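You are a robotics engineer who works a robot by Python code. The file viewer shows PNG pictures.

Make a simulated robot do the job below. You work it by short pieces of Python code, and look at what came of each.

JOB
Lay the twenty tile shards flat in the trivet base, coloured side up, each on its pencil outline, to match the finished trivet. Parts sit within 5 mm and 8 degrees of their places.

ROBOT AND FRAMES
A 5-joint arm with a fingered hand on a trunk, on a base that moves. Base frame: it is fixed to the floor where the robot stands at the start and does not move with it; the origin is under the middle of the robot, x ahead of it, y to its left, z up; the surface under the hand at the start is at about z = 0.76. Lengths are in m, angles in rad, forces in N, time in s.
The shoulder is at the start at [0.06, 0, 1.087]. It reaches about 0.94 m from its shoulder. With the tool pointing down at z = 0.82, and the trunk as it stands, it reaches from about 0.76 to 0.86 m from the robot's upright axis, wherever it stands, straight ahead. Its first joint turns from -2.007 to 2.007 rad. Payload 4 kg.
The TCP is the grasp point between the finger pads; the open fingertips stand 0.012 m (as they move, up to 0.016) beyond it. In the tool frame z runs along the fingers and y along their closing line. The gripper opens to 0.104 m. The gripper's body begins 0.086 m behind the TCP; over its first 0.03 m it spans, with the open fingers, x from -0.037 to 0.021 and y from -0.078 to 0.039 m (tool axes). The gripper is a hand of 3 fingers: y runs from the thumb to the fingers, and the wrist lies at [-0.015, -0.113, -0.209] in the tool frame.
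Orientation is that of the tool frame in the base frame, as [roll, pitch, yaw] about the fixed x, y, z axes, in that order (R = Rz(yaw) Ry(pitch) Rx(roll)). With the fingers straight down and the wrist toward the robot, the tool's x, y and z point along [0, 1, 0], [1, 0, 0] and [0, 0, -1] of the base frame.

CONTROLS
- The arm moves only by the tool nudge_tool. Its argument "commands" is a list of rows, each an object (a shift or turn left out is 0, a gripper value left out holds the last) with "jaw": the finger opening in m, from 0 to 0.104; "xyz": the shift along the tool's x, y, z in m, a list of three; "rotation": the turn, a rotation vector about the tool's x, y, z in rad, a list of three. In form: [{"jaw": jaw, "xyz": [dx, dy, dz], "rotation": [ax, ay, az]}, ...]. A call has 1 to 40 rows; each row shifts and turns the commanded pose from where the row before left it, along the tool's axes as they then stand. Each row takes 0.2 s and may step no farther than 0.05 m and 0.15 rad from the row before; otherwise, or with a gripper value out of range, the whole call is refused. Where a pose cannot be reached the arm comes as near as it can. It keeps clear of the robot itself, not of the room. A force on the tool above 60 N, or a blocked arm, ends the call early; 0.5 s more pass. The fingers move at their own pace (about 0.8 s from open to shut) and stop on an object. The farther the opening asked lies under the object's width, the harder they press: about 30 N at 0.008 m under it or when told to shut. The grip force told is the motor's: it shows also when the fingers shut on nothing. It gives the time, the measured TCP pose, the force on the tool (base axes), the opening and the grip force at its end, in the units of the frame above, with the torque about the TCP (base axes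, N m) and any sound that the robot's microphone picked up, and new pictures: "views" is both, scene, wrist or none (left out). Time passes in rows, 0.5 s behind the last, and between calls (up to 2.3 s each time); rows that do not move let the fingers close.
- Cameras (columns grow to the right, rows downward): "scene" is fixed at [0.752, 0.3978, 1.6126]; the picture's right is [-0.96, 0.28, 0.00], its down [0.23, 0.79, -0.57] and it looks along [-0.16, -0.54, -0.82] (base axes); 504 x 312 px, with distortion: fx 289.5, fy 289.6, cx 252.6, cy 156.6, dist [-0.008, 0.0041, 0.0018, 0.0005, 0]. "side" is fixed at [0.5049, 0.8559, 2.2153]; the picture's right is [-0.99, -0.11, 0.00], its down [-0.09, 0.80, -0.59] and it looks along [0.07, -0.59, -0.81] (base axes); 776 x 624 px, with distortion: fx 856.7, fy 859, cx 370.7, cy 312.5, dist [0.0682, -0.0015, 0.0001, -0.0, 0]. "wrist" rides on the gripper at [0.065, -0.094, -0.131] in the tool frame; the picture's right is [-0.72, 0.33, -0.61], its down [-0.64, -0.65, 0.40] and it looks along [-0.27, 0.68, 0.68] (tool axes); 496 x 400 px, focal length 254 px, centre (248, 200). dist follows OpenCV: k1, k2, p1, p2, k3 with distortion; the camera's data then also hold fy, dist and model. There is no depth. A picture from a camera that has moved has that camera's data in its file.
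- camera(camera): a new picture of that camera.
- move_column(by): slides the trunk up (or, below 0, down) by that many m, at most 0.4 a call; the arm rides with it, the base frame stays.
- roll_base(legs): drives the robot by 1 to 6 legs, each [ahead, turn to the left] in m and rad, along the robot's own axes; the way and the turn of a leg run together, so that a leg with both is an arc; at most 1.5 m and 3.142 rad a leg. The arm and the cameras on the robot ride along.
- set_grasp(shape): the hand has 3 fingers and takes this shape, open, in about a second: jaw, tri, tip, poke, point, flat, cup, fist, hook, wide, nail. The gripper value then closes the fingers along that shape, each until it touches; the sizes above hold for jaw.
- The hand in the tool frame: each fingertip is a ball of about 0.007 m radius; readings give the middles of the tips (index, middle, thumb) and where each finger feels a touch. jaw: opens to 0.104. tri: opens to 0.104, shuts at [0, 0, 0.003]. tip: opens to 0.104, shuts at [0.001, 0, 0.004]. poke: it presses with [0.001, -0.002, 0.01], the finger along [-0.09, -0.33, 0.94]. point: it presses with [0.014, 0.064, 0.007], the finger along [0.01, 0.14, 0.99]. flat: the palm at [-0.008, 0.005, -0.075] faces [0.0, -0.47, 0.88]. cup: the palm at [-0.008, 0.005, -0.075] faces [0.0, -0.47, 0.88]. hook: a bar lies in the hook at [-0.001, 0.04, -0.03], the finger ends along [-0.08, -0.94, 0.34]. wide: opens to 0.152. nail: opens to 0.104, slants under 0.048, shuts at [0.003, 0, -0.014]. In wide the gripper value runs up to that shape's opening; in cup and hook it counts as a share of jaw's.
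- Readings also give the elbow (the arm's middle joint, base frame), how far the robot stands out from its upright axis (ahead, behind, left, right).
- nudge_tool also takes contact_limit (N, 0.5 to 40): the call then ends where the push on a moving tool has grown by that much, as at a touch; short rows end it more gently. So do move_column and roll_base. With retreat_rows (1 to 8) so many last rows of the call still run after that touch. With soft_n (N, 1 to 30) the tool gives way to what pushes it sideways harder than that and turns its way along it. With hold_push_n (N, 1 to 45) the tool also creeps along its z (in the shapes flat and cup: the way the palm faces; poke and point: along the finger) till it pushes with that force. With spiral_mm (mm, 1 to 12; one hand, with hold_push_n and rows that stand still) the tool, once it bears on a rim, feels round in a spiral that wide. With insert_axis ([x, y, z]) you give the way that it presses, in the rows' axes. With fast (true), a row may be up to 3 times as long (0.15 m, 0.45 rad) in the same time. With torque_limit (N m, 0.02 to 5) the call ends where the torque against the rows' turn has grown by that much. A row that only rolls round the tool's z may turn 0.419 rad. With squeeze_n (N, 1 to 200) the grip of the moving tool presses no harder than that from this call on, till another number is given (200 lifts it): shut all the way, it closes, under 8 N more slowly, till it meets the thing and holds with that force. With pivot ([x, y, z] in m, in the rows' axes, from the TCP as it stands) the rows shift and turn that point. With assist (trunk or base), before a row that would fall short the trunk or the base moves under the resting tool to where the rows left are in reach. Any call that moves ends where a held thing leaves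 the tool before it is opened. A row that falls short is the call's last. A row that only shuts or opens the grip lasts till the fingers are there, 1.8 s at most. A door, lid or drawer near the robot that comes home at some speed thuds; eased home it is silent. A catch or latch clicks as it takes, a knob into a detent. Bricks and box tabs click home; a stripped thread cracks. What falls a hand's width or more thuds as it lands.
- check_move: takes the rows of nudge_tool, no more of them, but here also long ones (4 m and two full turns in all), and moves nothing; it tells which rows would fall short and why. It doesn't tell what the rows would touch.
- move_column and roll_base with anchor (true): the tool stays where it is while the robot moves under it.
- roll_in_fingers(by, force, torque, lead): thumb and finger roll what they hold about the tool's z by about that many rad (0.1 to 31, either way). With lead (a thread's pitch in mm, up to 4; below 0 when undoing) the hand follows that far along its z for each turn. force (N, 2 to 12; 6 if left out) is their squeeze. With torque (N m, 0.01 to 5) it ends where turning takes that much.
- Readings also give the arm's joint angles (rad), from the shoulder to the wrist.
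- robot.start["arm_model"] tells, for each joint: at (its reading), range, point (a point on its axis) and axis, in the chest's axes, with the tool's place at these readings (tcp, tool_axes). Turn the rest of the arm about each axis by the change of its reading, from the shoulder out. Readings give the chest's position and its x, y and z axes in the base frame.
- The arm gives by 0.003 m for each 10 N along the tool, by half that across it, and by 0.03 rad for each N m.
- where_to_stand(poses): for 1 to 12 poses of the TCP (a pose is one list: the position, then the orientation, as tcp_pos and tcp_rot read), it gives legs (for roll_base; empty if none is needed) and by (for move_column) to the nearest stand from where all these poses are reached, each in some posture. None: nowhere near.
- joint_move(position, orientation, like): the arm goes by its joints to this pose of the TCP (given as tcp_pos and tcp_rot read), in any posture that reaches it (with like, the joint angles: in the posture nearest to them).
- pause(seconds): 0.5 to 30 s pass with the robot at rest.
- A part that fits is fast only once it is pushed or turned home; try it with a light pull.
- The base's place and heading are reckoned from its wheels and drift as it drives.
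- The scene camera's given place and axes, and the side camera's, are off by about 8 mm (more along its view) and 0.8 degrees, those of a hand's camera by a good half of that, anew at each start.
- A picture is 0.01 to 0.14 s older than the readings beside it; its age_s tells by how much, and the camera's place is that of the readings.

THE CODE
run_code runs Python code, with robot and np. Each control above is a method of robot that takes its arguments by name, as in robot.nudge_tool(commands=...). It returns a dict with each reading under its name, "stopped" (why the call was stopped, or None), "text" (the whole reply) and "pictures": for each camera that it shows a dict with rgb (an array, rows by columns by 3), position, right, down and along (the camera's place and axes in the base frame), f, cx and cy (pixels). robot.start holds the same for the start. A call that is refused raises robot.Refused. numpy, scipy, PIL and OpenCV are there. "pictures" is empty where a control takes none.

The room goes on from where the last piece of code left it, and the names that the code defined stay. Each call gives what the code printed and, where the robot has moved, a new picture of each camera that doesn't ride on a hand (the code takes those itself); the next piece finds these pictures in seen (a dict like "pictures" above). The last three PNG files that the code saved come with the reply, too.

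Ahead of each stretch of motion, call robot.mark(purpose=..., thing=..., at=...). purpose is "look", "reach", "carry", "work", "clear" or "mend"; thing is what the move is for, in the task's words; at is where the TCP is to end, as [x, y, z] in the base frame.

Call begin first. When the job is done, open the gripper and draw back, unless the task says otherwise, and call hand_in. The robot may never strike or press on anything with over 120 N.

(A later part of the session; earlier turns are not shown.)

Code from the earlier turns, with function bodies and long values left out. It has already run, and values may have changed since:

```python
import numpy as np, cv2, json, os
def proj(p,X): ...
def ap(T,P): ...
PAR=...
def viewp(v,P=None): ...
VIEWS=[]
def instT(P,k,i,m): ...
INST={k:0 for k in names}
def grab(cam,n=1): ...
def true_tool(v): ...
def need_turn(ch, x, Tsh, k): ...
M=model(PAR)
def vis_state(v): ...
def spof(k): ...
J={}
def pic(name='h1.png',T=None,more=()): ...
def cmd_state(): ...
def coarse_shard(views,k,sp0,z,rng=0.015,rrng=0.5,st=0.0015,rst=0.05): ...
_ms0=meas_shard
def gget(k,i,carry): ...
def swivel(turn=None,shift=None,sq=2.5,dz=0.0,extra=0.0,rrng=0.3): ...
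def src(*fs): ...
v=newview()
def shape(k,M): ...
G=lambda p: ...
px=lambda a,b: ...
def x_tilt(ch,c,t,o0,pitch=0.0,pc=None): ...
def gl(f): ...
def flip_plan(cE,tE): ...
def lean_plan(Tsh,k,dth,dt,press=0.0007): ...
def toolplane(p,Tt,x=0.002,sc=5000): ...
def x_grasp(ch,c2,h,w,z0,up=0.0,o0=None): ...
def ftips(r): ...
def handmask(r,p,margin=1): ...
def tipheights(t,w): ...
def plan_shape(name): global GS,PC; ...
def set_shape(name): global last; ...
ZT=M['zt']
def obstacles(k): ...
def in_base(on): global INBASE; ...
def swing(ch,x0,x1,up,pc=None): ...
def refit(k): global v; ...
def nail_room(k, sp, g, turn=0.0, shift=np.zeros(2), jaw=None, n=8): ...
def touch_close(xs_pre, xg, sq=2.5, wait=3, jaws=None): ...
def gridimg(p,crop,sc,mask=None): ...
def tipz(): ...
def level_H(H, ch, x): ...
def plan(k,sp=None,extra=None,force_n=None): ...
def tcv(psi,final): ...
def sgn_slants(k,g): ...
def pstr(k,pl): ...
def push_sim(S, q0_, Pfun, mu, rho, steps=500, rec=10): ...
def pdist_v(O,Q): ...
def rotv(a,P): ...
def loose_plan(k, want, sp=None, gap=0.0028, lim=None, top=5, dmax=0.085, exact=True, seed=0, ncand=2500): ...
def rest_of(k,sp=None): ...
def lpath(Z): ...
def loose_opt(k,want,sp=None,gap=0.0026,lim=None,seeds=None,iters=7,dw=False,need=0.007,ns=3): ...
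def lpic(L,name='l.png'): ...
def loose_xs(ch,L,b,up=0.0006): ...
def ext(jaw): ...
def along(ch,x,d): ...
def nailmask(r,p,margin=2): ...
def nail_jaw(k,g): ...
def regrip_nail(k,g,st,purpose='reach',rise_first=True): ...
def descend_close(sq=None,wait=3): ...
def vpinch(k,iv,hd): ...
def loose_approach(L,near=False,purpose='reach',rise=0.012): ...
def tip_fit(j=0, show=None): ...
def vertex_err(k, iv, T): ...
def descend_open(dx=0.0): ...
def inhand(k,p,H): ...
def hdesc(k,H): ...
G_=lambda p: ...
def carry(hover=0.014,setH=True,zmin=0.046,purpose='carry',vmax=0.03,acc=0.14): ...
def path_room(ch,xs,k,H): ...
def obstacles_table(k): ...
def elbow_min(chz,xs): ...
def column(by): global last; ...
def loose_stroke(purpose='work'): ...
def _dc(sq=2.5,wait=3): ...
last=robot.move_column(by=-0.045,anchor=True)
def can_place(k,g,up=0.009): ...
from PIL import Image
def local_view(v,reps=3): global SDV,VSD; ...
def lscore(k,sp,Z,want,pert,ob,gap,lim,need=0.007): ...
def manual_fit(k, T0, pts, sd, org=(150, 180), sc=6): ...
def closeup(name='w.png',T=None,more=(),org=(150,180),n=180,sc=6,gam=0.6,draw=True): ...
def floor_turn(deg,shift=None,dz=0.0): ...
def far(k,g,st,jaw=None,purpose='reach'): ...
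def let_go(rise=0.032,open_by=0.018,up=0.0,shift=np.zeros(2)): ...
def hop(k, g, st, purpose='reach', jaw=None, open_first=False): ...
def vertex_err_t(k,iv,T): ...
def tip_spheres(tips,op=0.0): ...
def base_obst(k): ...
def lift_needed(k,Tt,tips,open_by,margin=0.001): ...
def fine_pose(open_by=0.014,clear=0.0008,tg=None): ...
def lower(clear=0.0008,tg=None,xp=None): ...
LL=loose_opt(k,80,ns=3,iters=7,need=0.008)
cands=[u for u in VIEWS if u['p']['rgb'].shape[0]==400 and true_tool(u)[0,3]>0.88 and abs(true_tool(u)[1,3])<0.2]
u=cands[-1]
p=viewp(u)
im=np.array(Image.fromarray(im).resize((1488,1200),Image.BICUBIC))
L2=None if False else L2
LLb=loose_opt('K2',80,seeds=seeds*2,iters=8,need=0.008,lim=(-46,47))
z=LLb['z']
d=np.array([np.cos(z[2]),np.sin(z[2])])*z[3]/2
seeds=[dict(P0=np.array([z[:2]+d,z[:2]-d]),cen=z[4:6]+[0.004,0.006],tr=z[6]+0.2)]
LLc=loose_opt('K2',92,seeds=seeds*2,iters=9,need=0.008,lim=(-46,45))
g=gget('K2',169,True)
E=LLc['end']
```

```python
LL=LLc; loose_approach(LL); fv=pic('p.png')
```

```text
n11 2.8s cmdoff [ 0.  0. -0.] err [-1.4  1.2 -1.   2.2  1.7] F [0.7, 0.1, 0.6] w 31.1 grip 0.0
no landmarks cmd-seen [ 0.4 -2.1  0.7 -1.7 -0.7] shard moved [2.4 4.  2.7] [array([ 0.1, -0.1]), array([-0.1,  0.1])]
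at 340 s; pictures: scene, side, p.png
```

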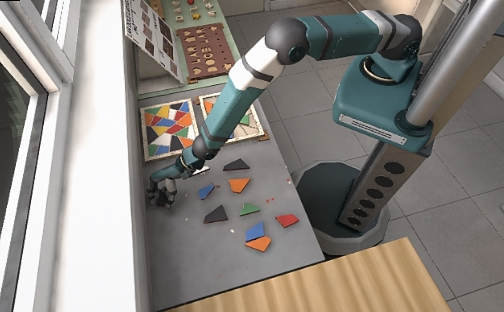

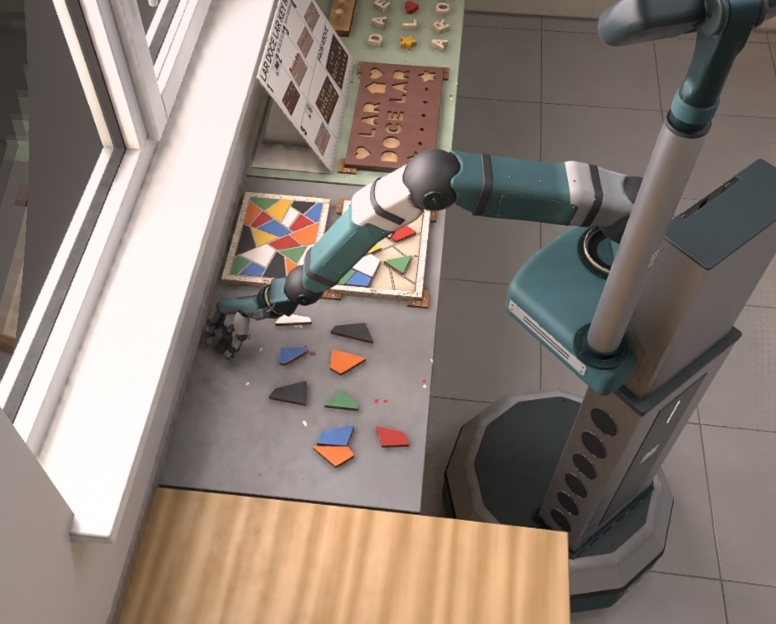

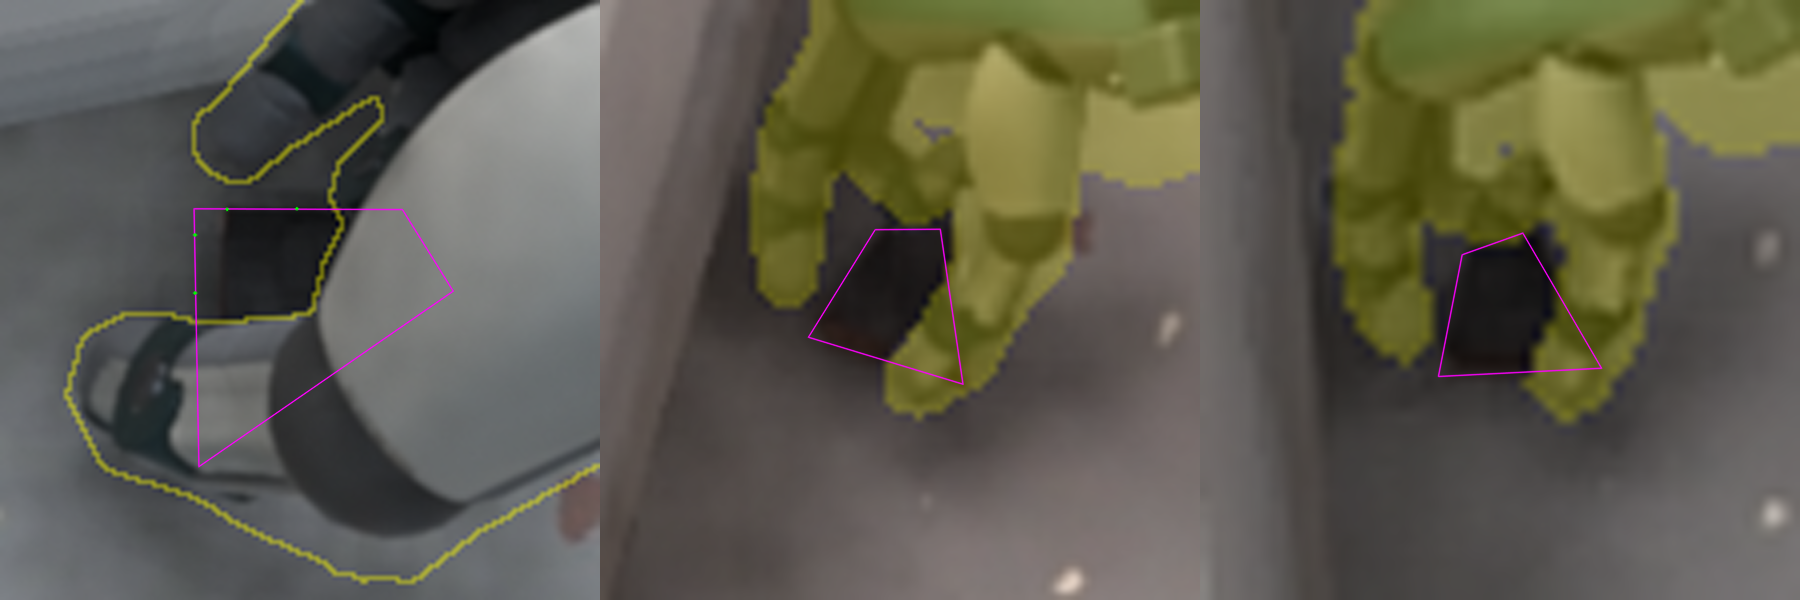

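```python
PAR['s:K2:%d'%INST['K2']]=LL['sp'].copy(); J['T']=instT(PAR,'K2',INST['K2'],M)
p0=grab('wrist',16); v['p']['rgb']=p0['rgb']; v['p'].pop('lum',None)
im=p0['rgb']; print(im[250:262:3,240:262:3].astype(int).tolist())
def closeup(name='w.png',T=None,more=(),org=(150,180),n=180,sc=6,gam=0.6,draw=True,top=255):
    p=viewp(v); im=p['rgb'].astype(np.float32)
    c=np.clip((im[org[1]:org[1]+n,org[0]:org[0]+n]/top)**gam*255,0,255).astype(np.uint8); c=np.array(Image.fromarray(c).resize((n*sc,n*sc),Image.BICUBIC))
    if draw:
        for (k,T_),col in zip([(J['k'],J['T'] if T is None else T)]+list(more),[(255,0,255)]+[(0,255,255)]*9):
            U=(proj(p,ap(T_,shape(k,M)))-org+0.5)*sc-0.5; cv2.polylines(c,[np.round(U*16).astype(np.int32)],True,col,1,cv2.LINE_AA,4)
    Image.fromarray(c).save(name)
closeup(top=110,gam=0.7); J['ms']=[]; fv=pic('p.png'); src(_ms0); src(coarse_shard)
```

```text
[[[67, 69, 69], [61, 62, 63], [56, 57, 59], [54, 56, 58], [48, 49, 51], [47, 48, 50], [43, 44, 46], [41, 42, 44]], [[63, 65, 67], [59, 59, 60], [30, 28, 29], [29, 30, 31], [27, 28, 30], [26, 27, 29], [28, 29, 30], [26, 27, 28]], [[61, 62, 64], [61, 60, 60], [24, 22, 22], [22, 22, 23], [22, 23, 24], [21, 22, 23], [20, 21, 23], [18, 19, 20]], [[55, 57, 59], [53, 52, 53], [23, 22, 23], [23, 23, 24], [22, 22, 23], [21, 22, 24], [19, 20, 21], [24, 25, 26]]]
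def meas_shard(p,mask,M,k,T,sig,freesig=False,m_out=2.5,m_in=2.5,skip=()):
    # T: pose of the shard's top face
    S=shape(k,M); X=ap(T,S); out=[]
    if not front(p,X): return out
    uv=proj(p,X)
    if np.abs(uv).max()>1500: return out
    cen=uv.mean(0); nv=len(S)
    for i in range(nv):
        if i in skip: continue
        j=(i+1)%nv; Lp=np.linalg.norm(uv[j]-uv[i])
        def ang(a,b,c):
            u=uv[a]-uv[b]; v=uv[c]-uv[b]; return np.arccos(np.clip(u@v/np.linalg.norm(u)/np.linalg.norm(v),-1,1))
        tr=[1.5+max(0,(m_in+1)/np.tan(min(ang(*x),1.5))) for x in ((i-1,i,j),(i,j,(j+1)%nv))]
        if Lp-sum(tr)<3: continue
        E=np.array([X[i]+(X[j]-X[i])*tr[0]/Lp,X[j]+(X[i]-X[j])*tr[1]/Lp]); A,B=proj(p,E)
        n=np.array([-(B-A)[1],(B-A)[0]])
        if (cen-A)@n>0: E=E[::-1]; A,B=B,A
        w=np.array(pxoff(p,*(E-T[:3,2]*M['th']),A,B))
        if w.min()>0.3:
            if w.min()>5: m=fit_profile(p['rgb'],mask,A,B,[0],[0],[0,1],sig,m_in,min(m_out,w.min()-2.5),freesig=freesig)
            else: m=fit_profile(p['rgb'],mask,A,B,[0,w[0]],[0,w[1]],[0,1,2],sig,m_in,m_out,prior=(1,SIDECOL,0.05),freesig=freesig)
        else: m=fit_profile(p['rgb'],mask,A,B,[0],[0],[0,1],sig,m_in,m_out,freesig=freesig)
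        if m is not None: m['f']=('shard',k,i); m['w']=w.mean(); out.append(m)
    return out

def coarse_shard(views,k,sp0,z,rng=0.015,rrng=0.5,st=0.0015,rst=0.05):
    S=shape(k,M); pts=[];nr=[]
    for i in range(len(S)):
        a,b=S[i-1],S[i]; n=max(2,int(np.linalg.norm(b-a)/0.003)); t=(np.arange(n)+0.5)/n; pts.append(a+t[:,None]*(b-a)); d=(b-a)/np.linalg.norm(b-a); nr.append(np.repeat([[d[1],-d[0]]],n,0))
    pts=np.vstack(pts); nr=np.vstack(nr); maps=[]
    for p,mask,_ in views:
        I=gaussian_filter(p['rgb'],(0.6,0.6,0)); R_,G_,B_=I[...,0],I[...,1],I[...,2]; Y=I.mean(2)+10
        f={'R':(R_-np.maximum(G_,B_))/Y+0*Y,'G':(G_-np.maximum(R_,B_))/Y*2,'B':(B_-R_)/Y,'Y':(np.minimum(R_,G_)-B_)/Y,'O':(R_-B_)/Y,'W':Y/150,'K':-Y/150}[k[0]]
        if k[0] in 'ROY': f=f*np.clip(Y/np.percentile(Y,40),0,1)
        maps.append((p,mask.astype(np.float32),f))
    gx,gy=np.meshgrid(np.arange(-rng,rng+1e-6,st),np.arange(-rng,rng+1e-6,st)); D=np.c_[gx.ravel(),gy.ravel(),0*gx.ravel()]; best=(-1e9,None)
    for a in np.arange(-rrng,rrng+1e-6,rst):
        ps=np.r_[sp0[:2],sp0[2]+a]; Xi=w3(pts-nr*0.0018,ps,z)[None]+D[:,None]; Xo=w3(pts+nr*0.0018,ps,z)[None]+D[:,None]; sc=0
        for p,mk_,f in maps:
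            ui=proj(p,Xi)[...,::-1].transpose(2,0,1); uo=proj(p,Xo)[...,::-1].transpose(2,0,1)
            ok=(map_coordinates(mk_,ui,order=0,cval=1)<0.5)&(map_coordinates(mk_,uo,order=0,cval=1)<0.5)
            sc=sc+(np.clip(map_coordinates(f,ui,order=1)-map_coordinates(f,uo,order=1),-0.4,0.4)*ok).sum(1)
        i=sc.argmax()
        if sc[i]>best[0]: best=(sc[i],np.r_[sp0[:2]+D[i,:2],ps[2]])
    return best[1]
at 340 s; pictures: w.png, p.png
```

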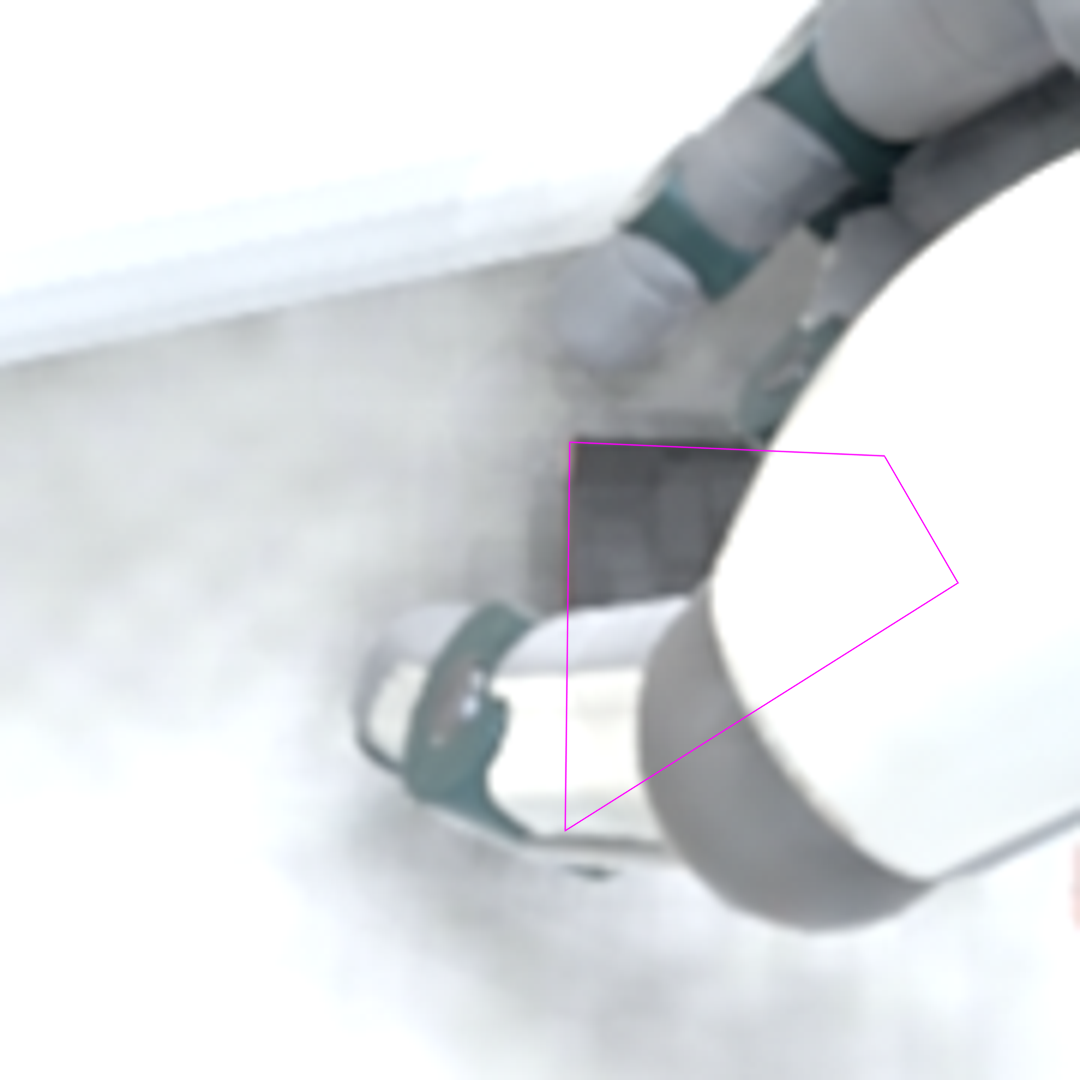

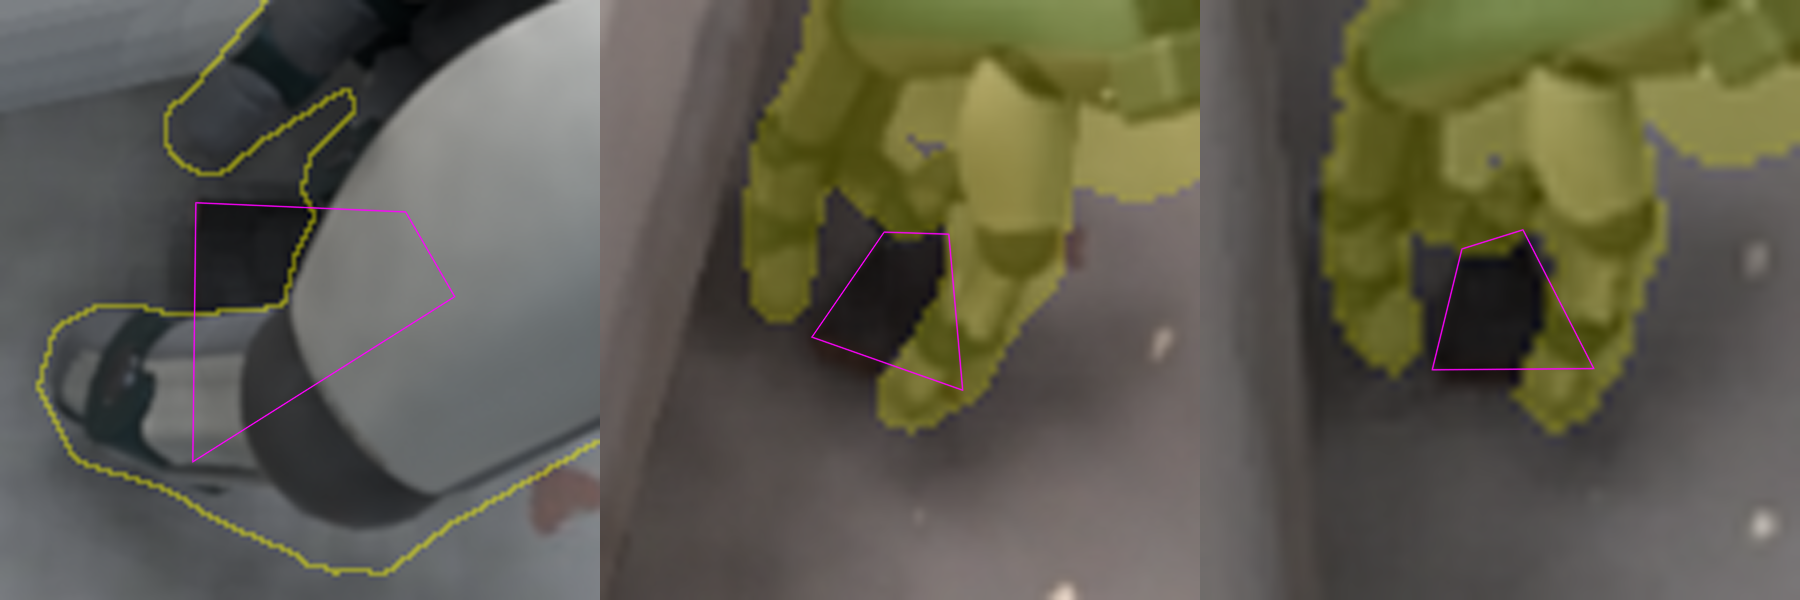

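```python
import inspect
s_=inspect.getsource(coarse_shard).replace("'K':-Y/150}","'K':-0.6*np.log(Y-5)-1.5*np.maximum(0,(R_-B_)/Y)}")
assert '0.6*np.log' in s_; exec(s_)
loose_stroke(); fv=pic('p.png'); closeup(top=150,gam=0.7)
```

```text
n21 4.6s cmdoff [ 0.  0. -0.] err [0.7 0.1 0.1 1.1 1.9] F [-0.7, 0.1, -0.2] w 31.1 grip 0.0
n9 mad 0.24 corr [-0.2  1.1 -0.4  1.   4.5  3.1] sd 0.26 balls [ 9.4 11. ] cmd-seen [-0.3  1.4 -0.   1.1 -0.5]
expect xy [ 870.5 -101.1] top 8.0 yaw 17.5 tilt(0.0,0.0)
found  xy [ 873.5 -105.9] top 8.0 yaw 8.8 tilt(-0.0,0.0) [array([-0.1, -0. ]), array([0.3, 0. ]), array([0.3, 0.3])]
rest 33.6
at 345 s; pictures: scene, side, p.png, w.png
```

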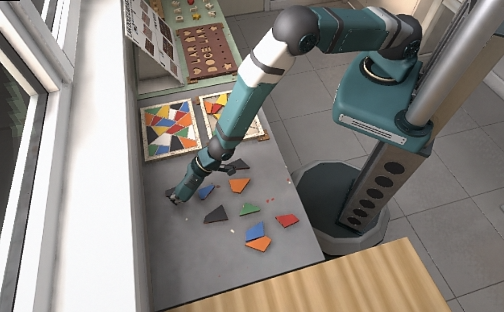

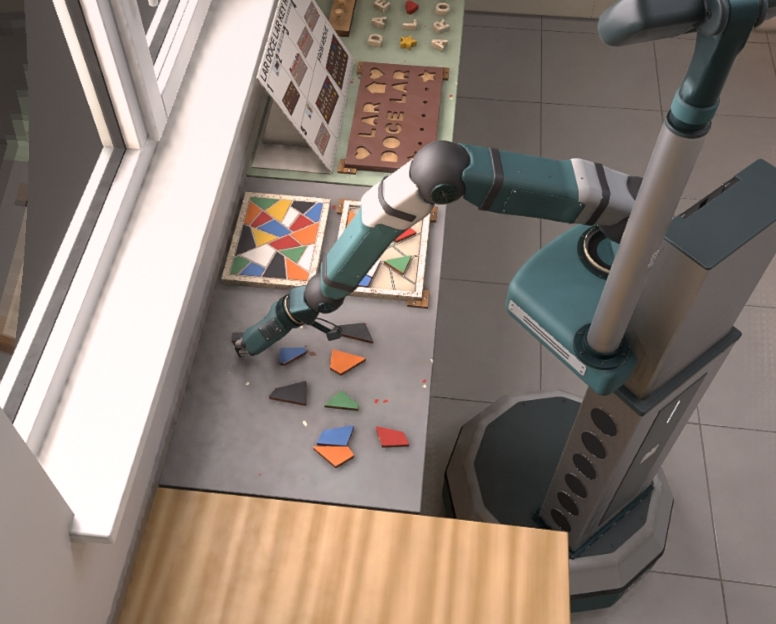

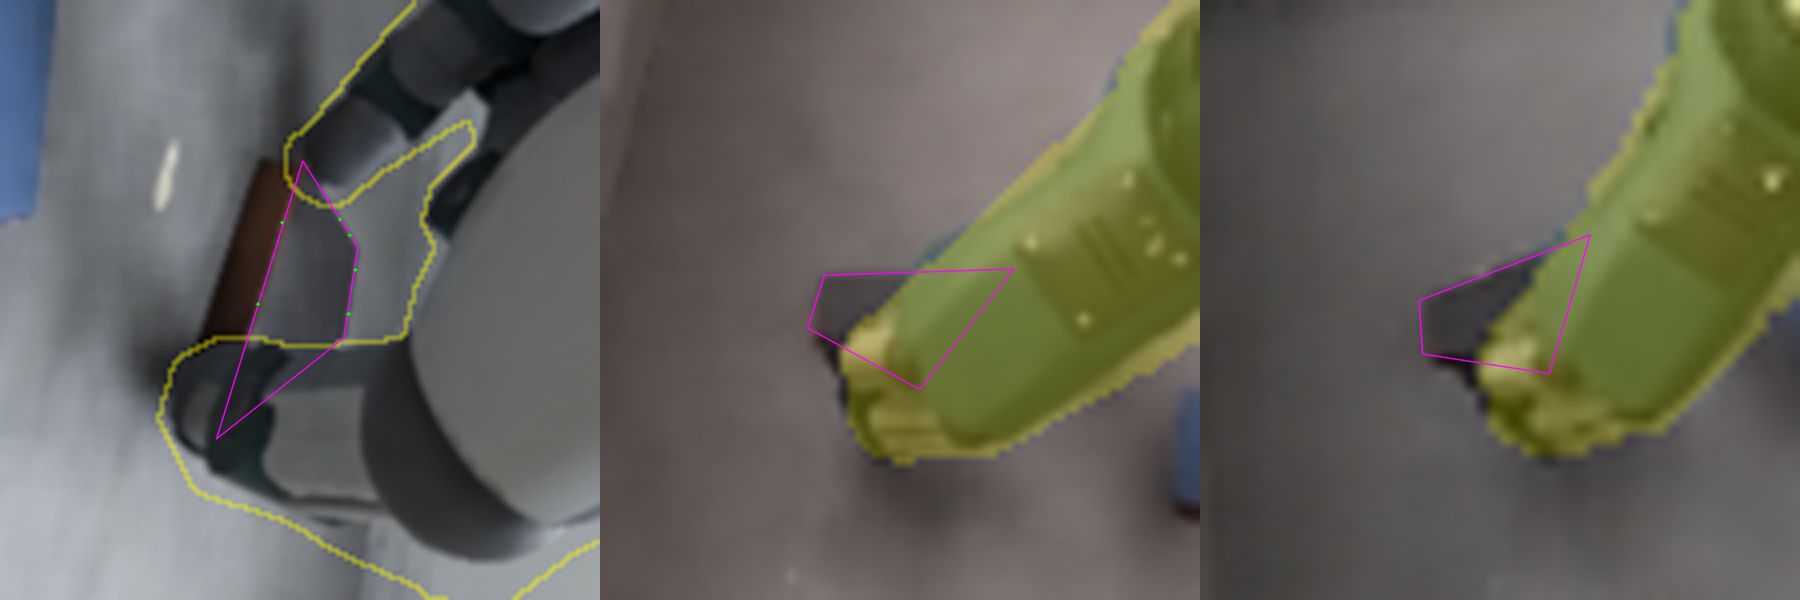

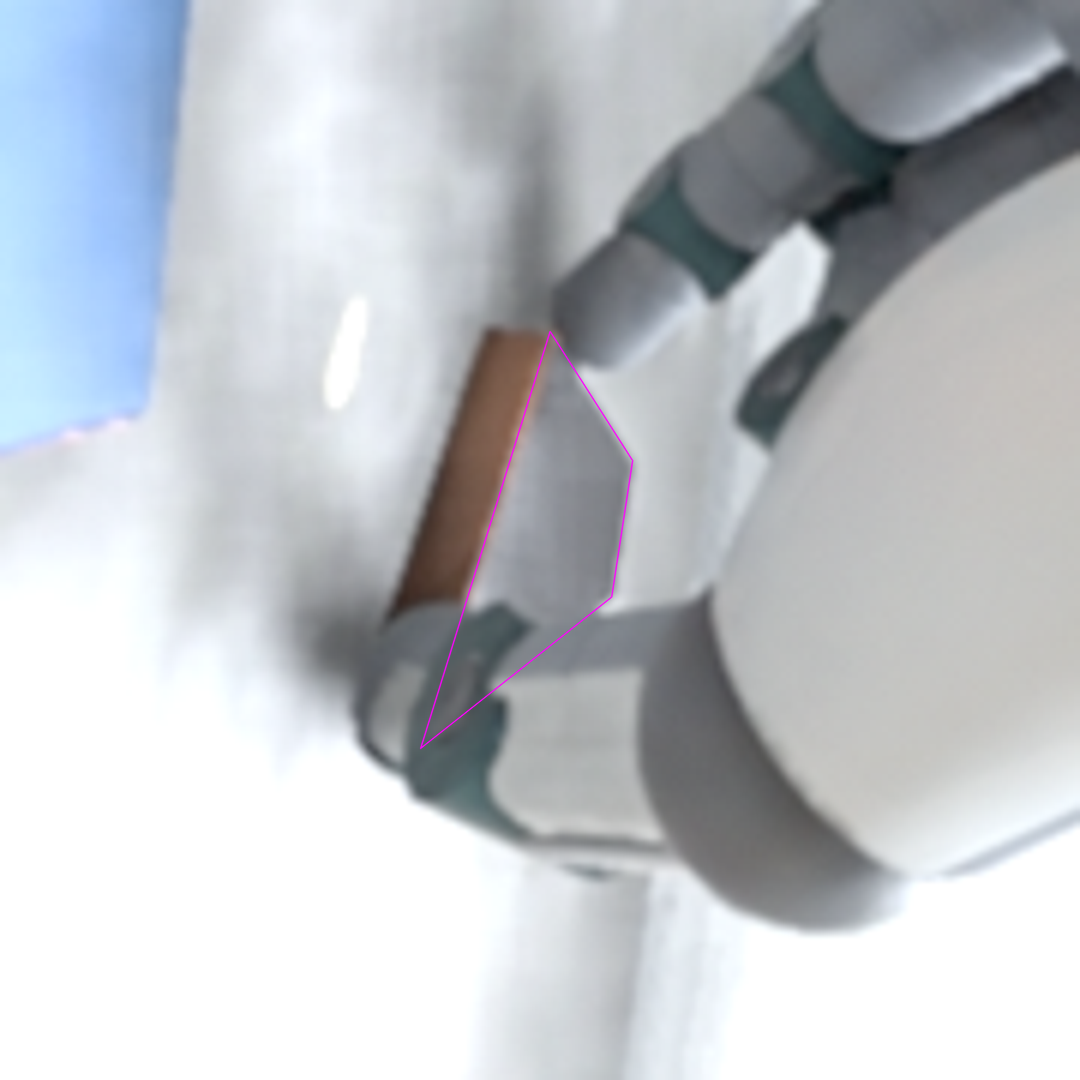

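```python
g=gget('K2',169,True); print(nail_room('K2',spof('K2'),g,np.radians(34),jaw=0.0475))
regrip_nail('K2',g,dict(a=0,b=rest_of('K2'),final=True)); fv=pic('p.png'); closeup(top=150,gam=0.7); print(last['fingertips']); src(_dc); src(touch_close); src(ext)
```

```text
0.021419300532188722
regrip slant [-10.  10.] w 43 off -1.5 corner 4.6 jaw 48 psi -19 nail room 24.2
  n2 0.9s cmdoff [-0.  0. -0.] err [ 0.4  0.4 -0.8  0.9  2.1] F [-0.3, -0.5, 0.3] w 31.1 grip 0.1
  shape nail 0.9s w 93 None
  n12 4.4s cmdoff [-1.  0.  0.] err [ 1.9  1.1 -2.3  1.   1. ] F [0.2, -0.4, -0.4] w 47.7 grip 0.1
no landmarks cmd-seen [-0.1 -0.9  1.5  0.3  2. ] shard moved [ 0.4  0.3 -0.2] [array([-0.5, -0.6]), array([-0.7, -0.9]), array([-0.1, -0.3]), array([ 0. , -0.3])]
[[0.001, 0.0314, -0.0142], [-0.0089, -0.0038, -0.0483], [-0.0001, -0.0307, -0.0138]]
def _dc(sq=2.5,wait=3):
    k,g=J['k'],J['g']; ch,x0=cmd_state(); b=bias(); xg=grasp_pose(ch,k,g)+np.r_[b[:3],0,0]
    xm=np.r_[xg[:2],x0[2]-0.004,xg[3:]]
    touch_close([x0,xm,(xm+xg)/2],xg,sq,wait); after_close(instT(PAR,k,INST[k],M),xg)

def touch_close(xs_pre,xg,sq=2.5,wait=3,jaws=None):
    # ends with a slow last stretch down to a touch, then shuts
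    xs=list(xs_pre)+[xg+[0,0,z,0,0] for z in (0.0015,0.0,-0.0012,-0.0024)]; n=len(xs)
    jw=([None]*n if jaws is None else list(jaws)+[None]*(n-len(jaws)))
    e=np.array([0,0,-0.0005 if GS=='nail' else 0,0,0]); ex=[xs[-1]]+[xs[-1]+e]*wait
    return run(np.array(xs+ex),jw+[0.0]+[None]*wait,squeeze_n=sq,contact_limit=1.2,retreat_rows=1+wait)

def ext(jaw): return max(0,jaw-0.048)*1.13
at 351 s; pictures: scene, side, p.png, w.png
```

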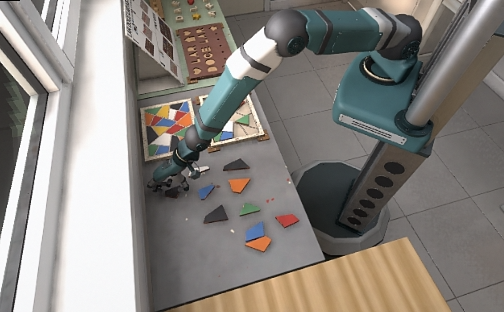

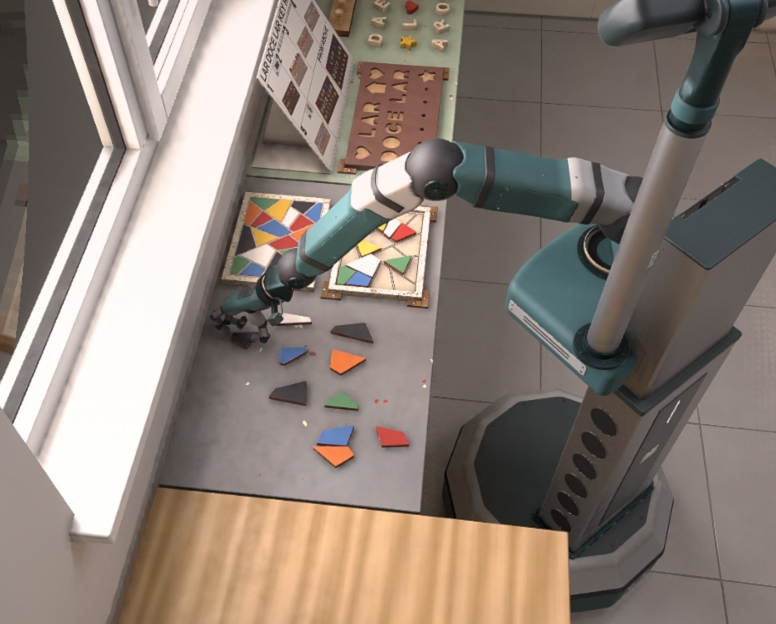

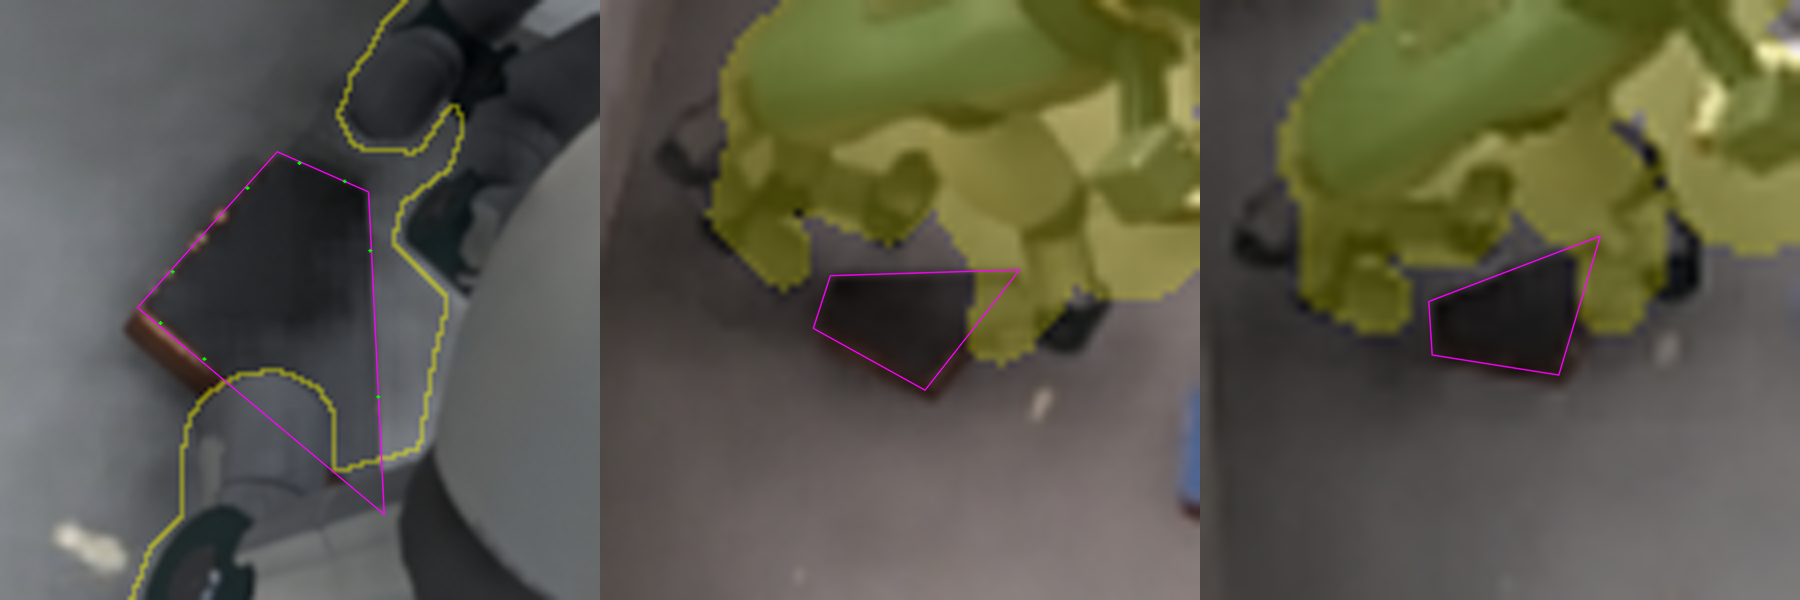

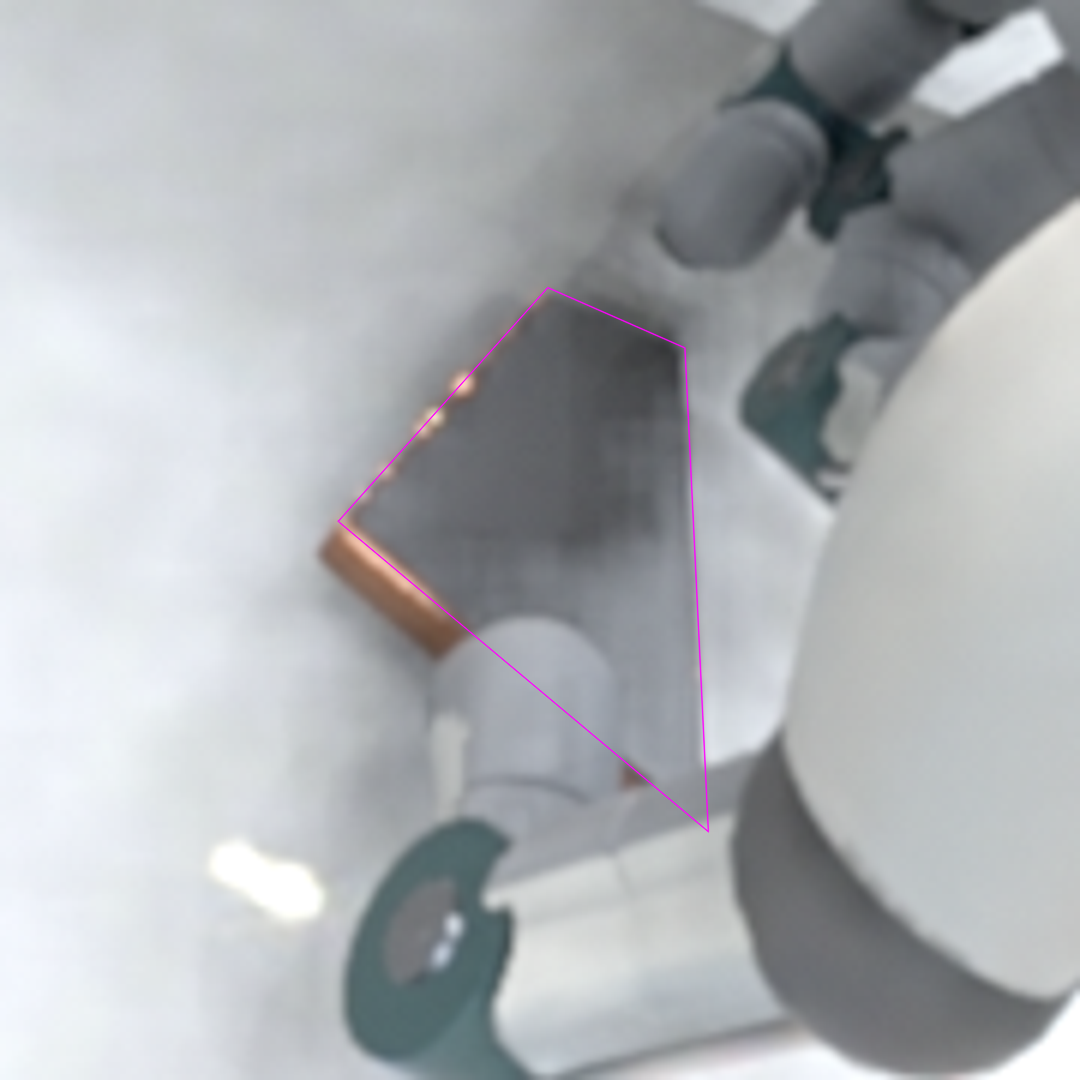

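```python
descend_close(); fv=pic('p.png'); closeup(top=150,gam=0.7); print('need',np.degrees(need_turn(cmd_state()[0],vis_state(v)[1],J['T'],'K2')),last['fingertips'])
```

```text
n10 3.1s cmdoff [-0. -0.  0.] err [-0.7 -0.1  2.1  2.1 -5.9] F [0.0, -0.4, 0.8] w 40.5 grip 3.8
   >> mean force: [0.06, 0.29, -0.19]
   >> touch: [[0.0008, 0.0219, -0.0142], -, [-0.0013, -0.0211, -0.0151]]
   >> a touch in row 6; it went on from row 7
n2 mad 0.08 corr [-0.7 -0.3  0.4  0.3 -0.4  0.2] sd 1.61 cmd-plan [-0.  -0.2 -0.7  0.  -0.3] cmd-seen [ 0.3 -1.3  0.7 -1.8  7.3] balls [7.4 7.8]
was xy [ 874.  -105.6] top 8.0 yaw 8.7 tilt(0.0,0.0)
now xy [ 875.6 -106.4] top 8.0 yaw 8.8 tilt(0.0,-0.0) [array([-0.1,  0.1]), array([-1. ,  0.5]), array([ 0.6, -0.9]), array([-0.1, -1. ])] slant [ 10. -10.] off 1.8 w 42.4
need 34.211815375120835 [[0.0005, 0.0274, -0.0136], [-0.0095, -0.0022, -0.0538], [0.0009, -0.0286, -0.0154]]
at 354 s; pictures: scene, side, p.png, w.png
```

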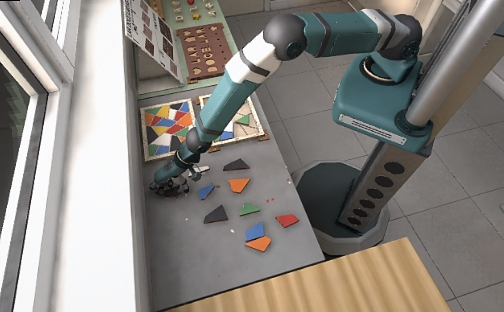

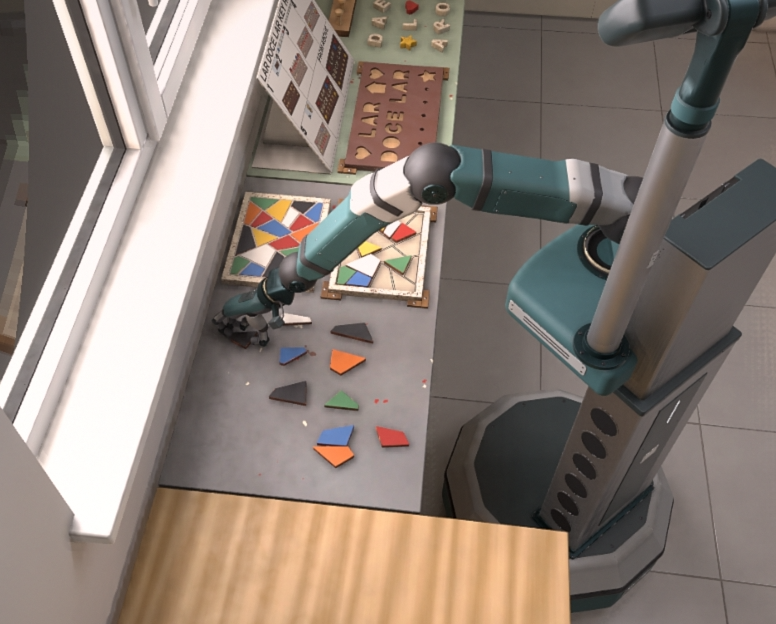

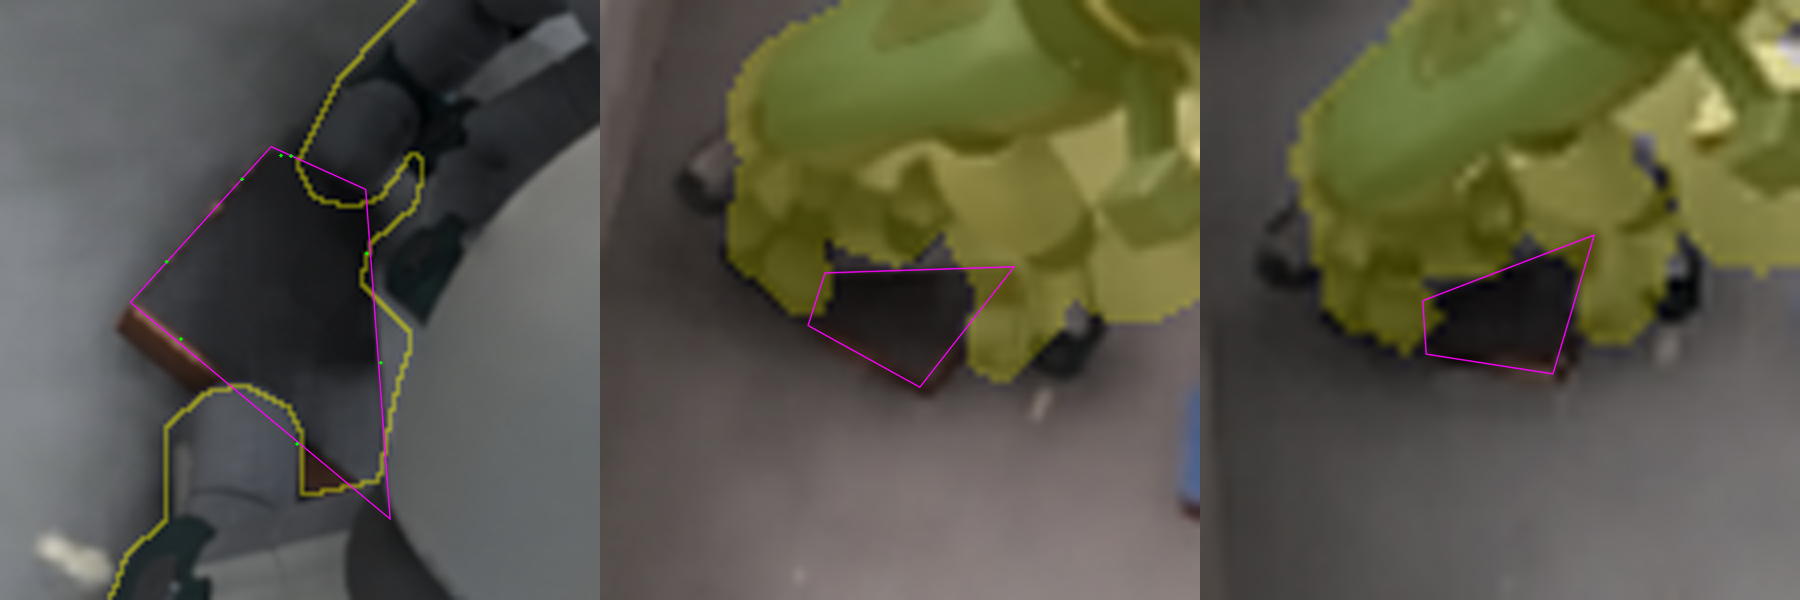

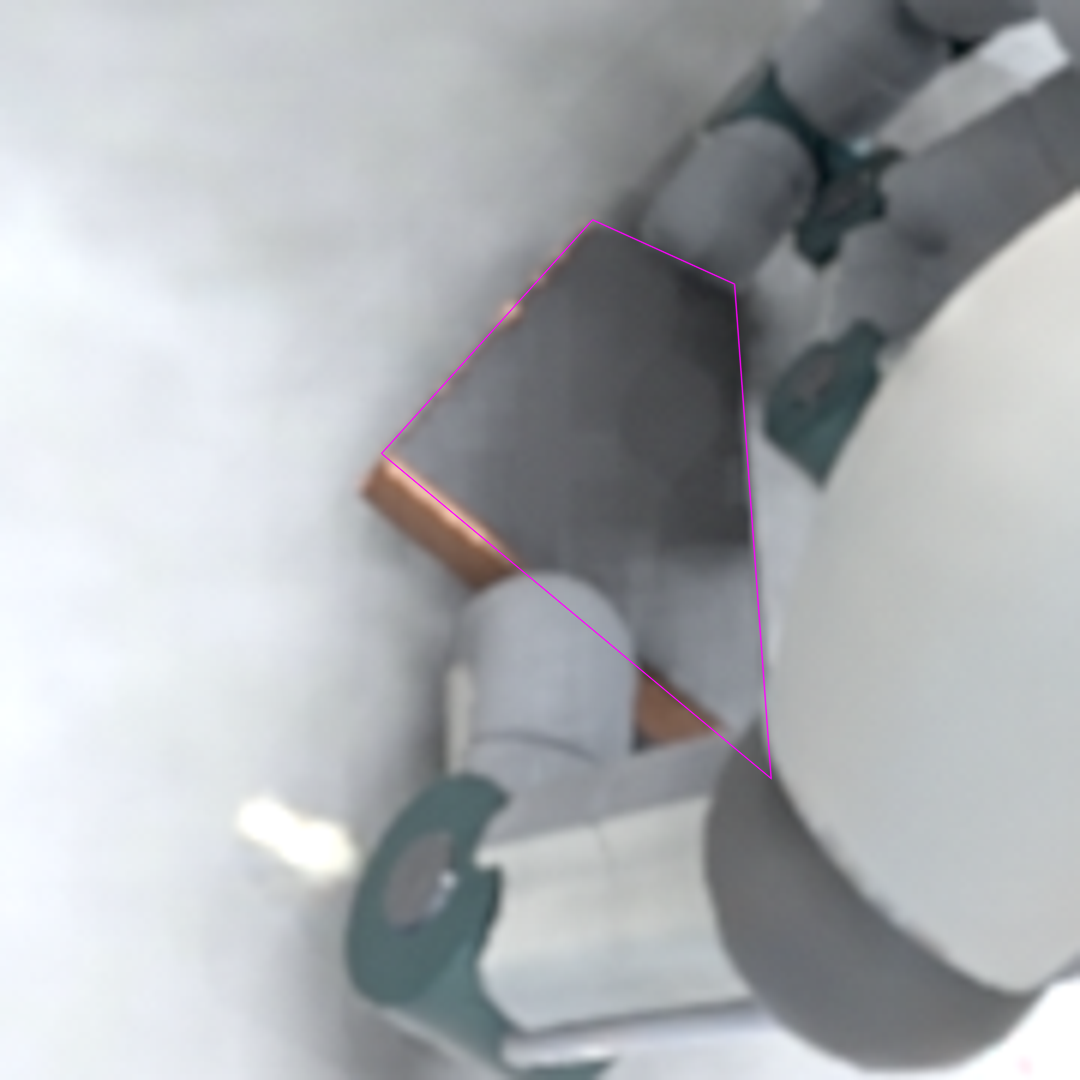

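```python
J['st']=dict(a=0,b=34.2,final=True)
swivel(sq=4,shift=np.array([-0.002,0.004])); fv=pic('p.png'); closeup(top=150,gam=0.7)
```

```text
turn 33.8 shift [-0.002  0.004] psi end 14
  n8 1.9s cmdoff [-0. -0.  0.] err [-0.8  1.   1.1 -1.4 -0.6] F [-0.1, -0.3, 0.2] w 40.5 grip 3.2
   >> touch: [[-0.0003, 0.0224, -0.0144], -, [-0.0015, -0.0208, -0.0123]]
n4 mad 0.07 corr [ 1.5 -0.4 -1.6  2.6 -0.3 -2.1] sd 0.37 balls [9.5 9.8] cmd-seen [ 0.5 -0.7 -1.9  1.8  6.8]
expect xy [ 875.3 -103. ] top 8.0 yaw 42.6 tilt(0.0,0.0)
free   xy [ 879.6 -106.5] top 8.7 yaw 49.0 tilt(-4.0,-0.5) [array([ 0., -0.]), array([-0.,  0.])]
flat   xy [ 878.6 -104.9] top 8.0 yaw 49.5 tilt(-0.0,0.0) [array([ 0., -0.])] slant [18. -2.] off 4.5 w 42.0
still needs -7.2
at 356 s; pictures: scene, side, p.png, w.png
```

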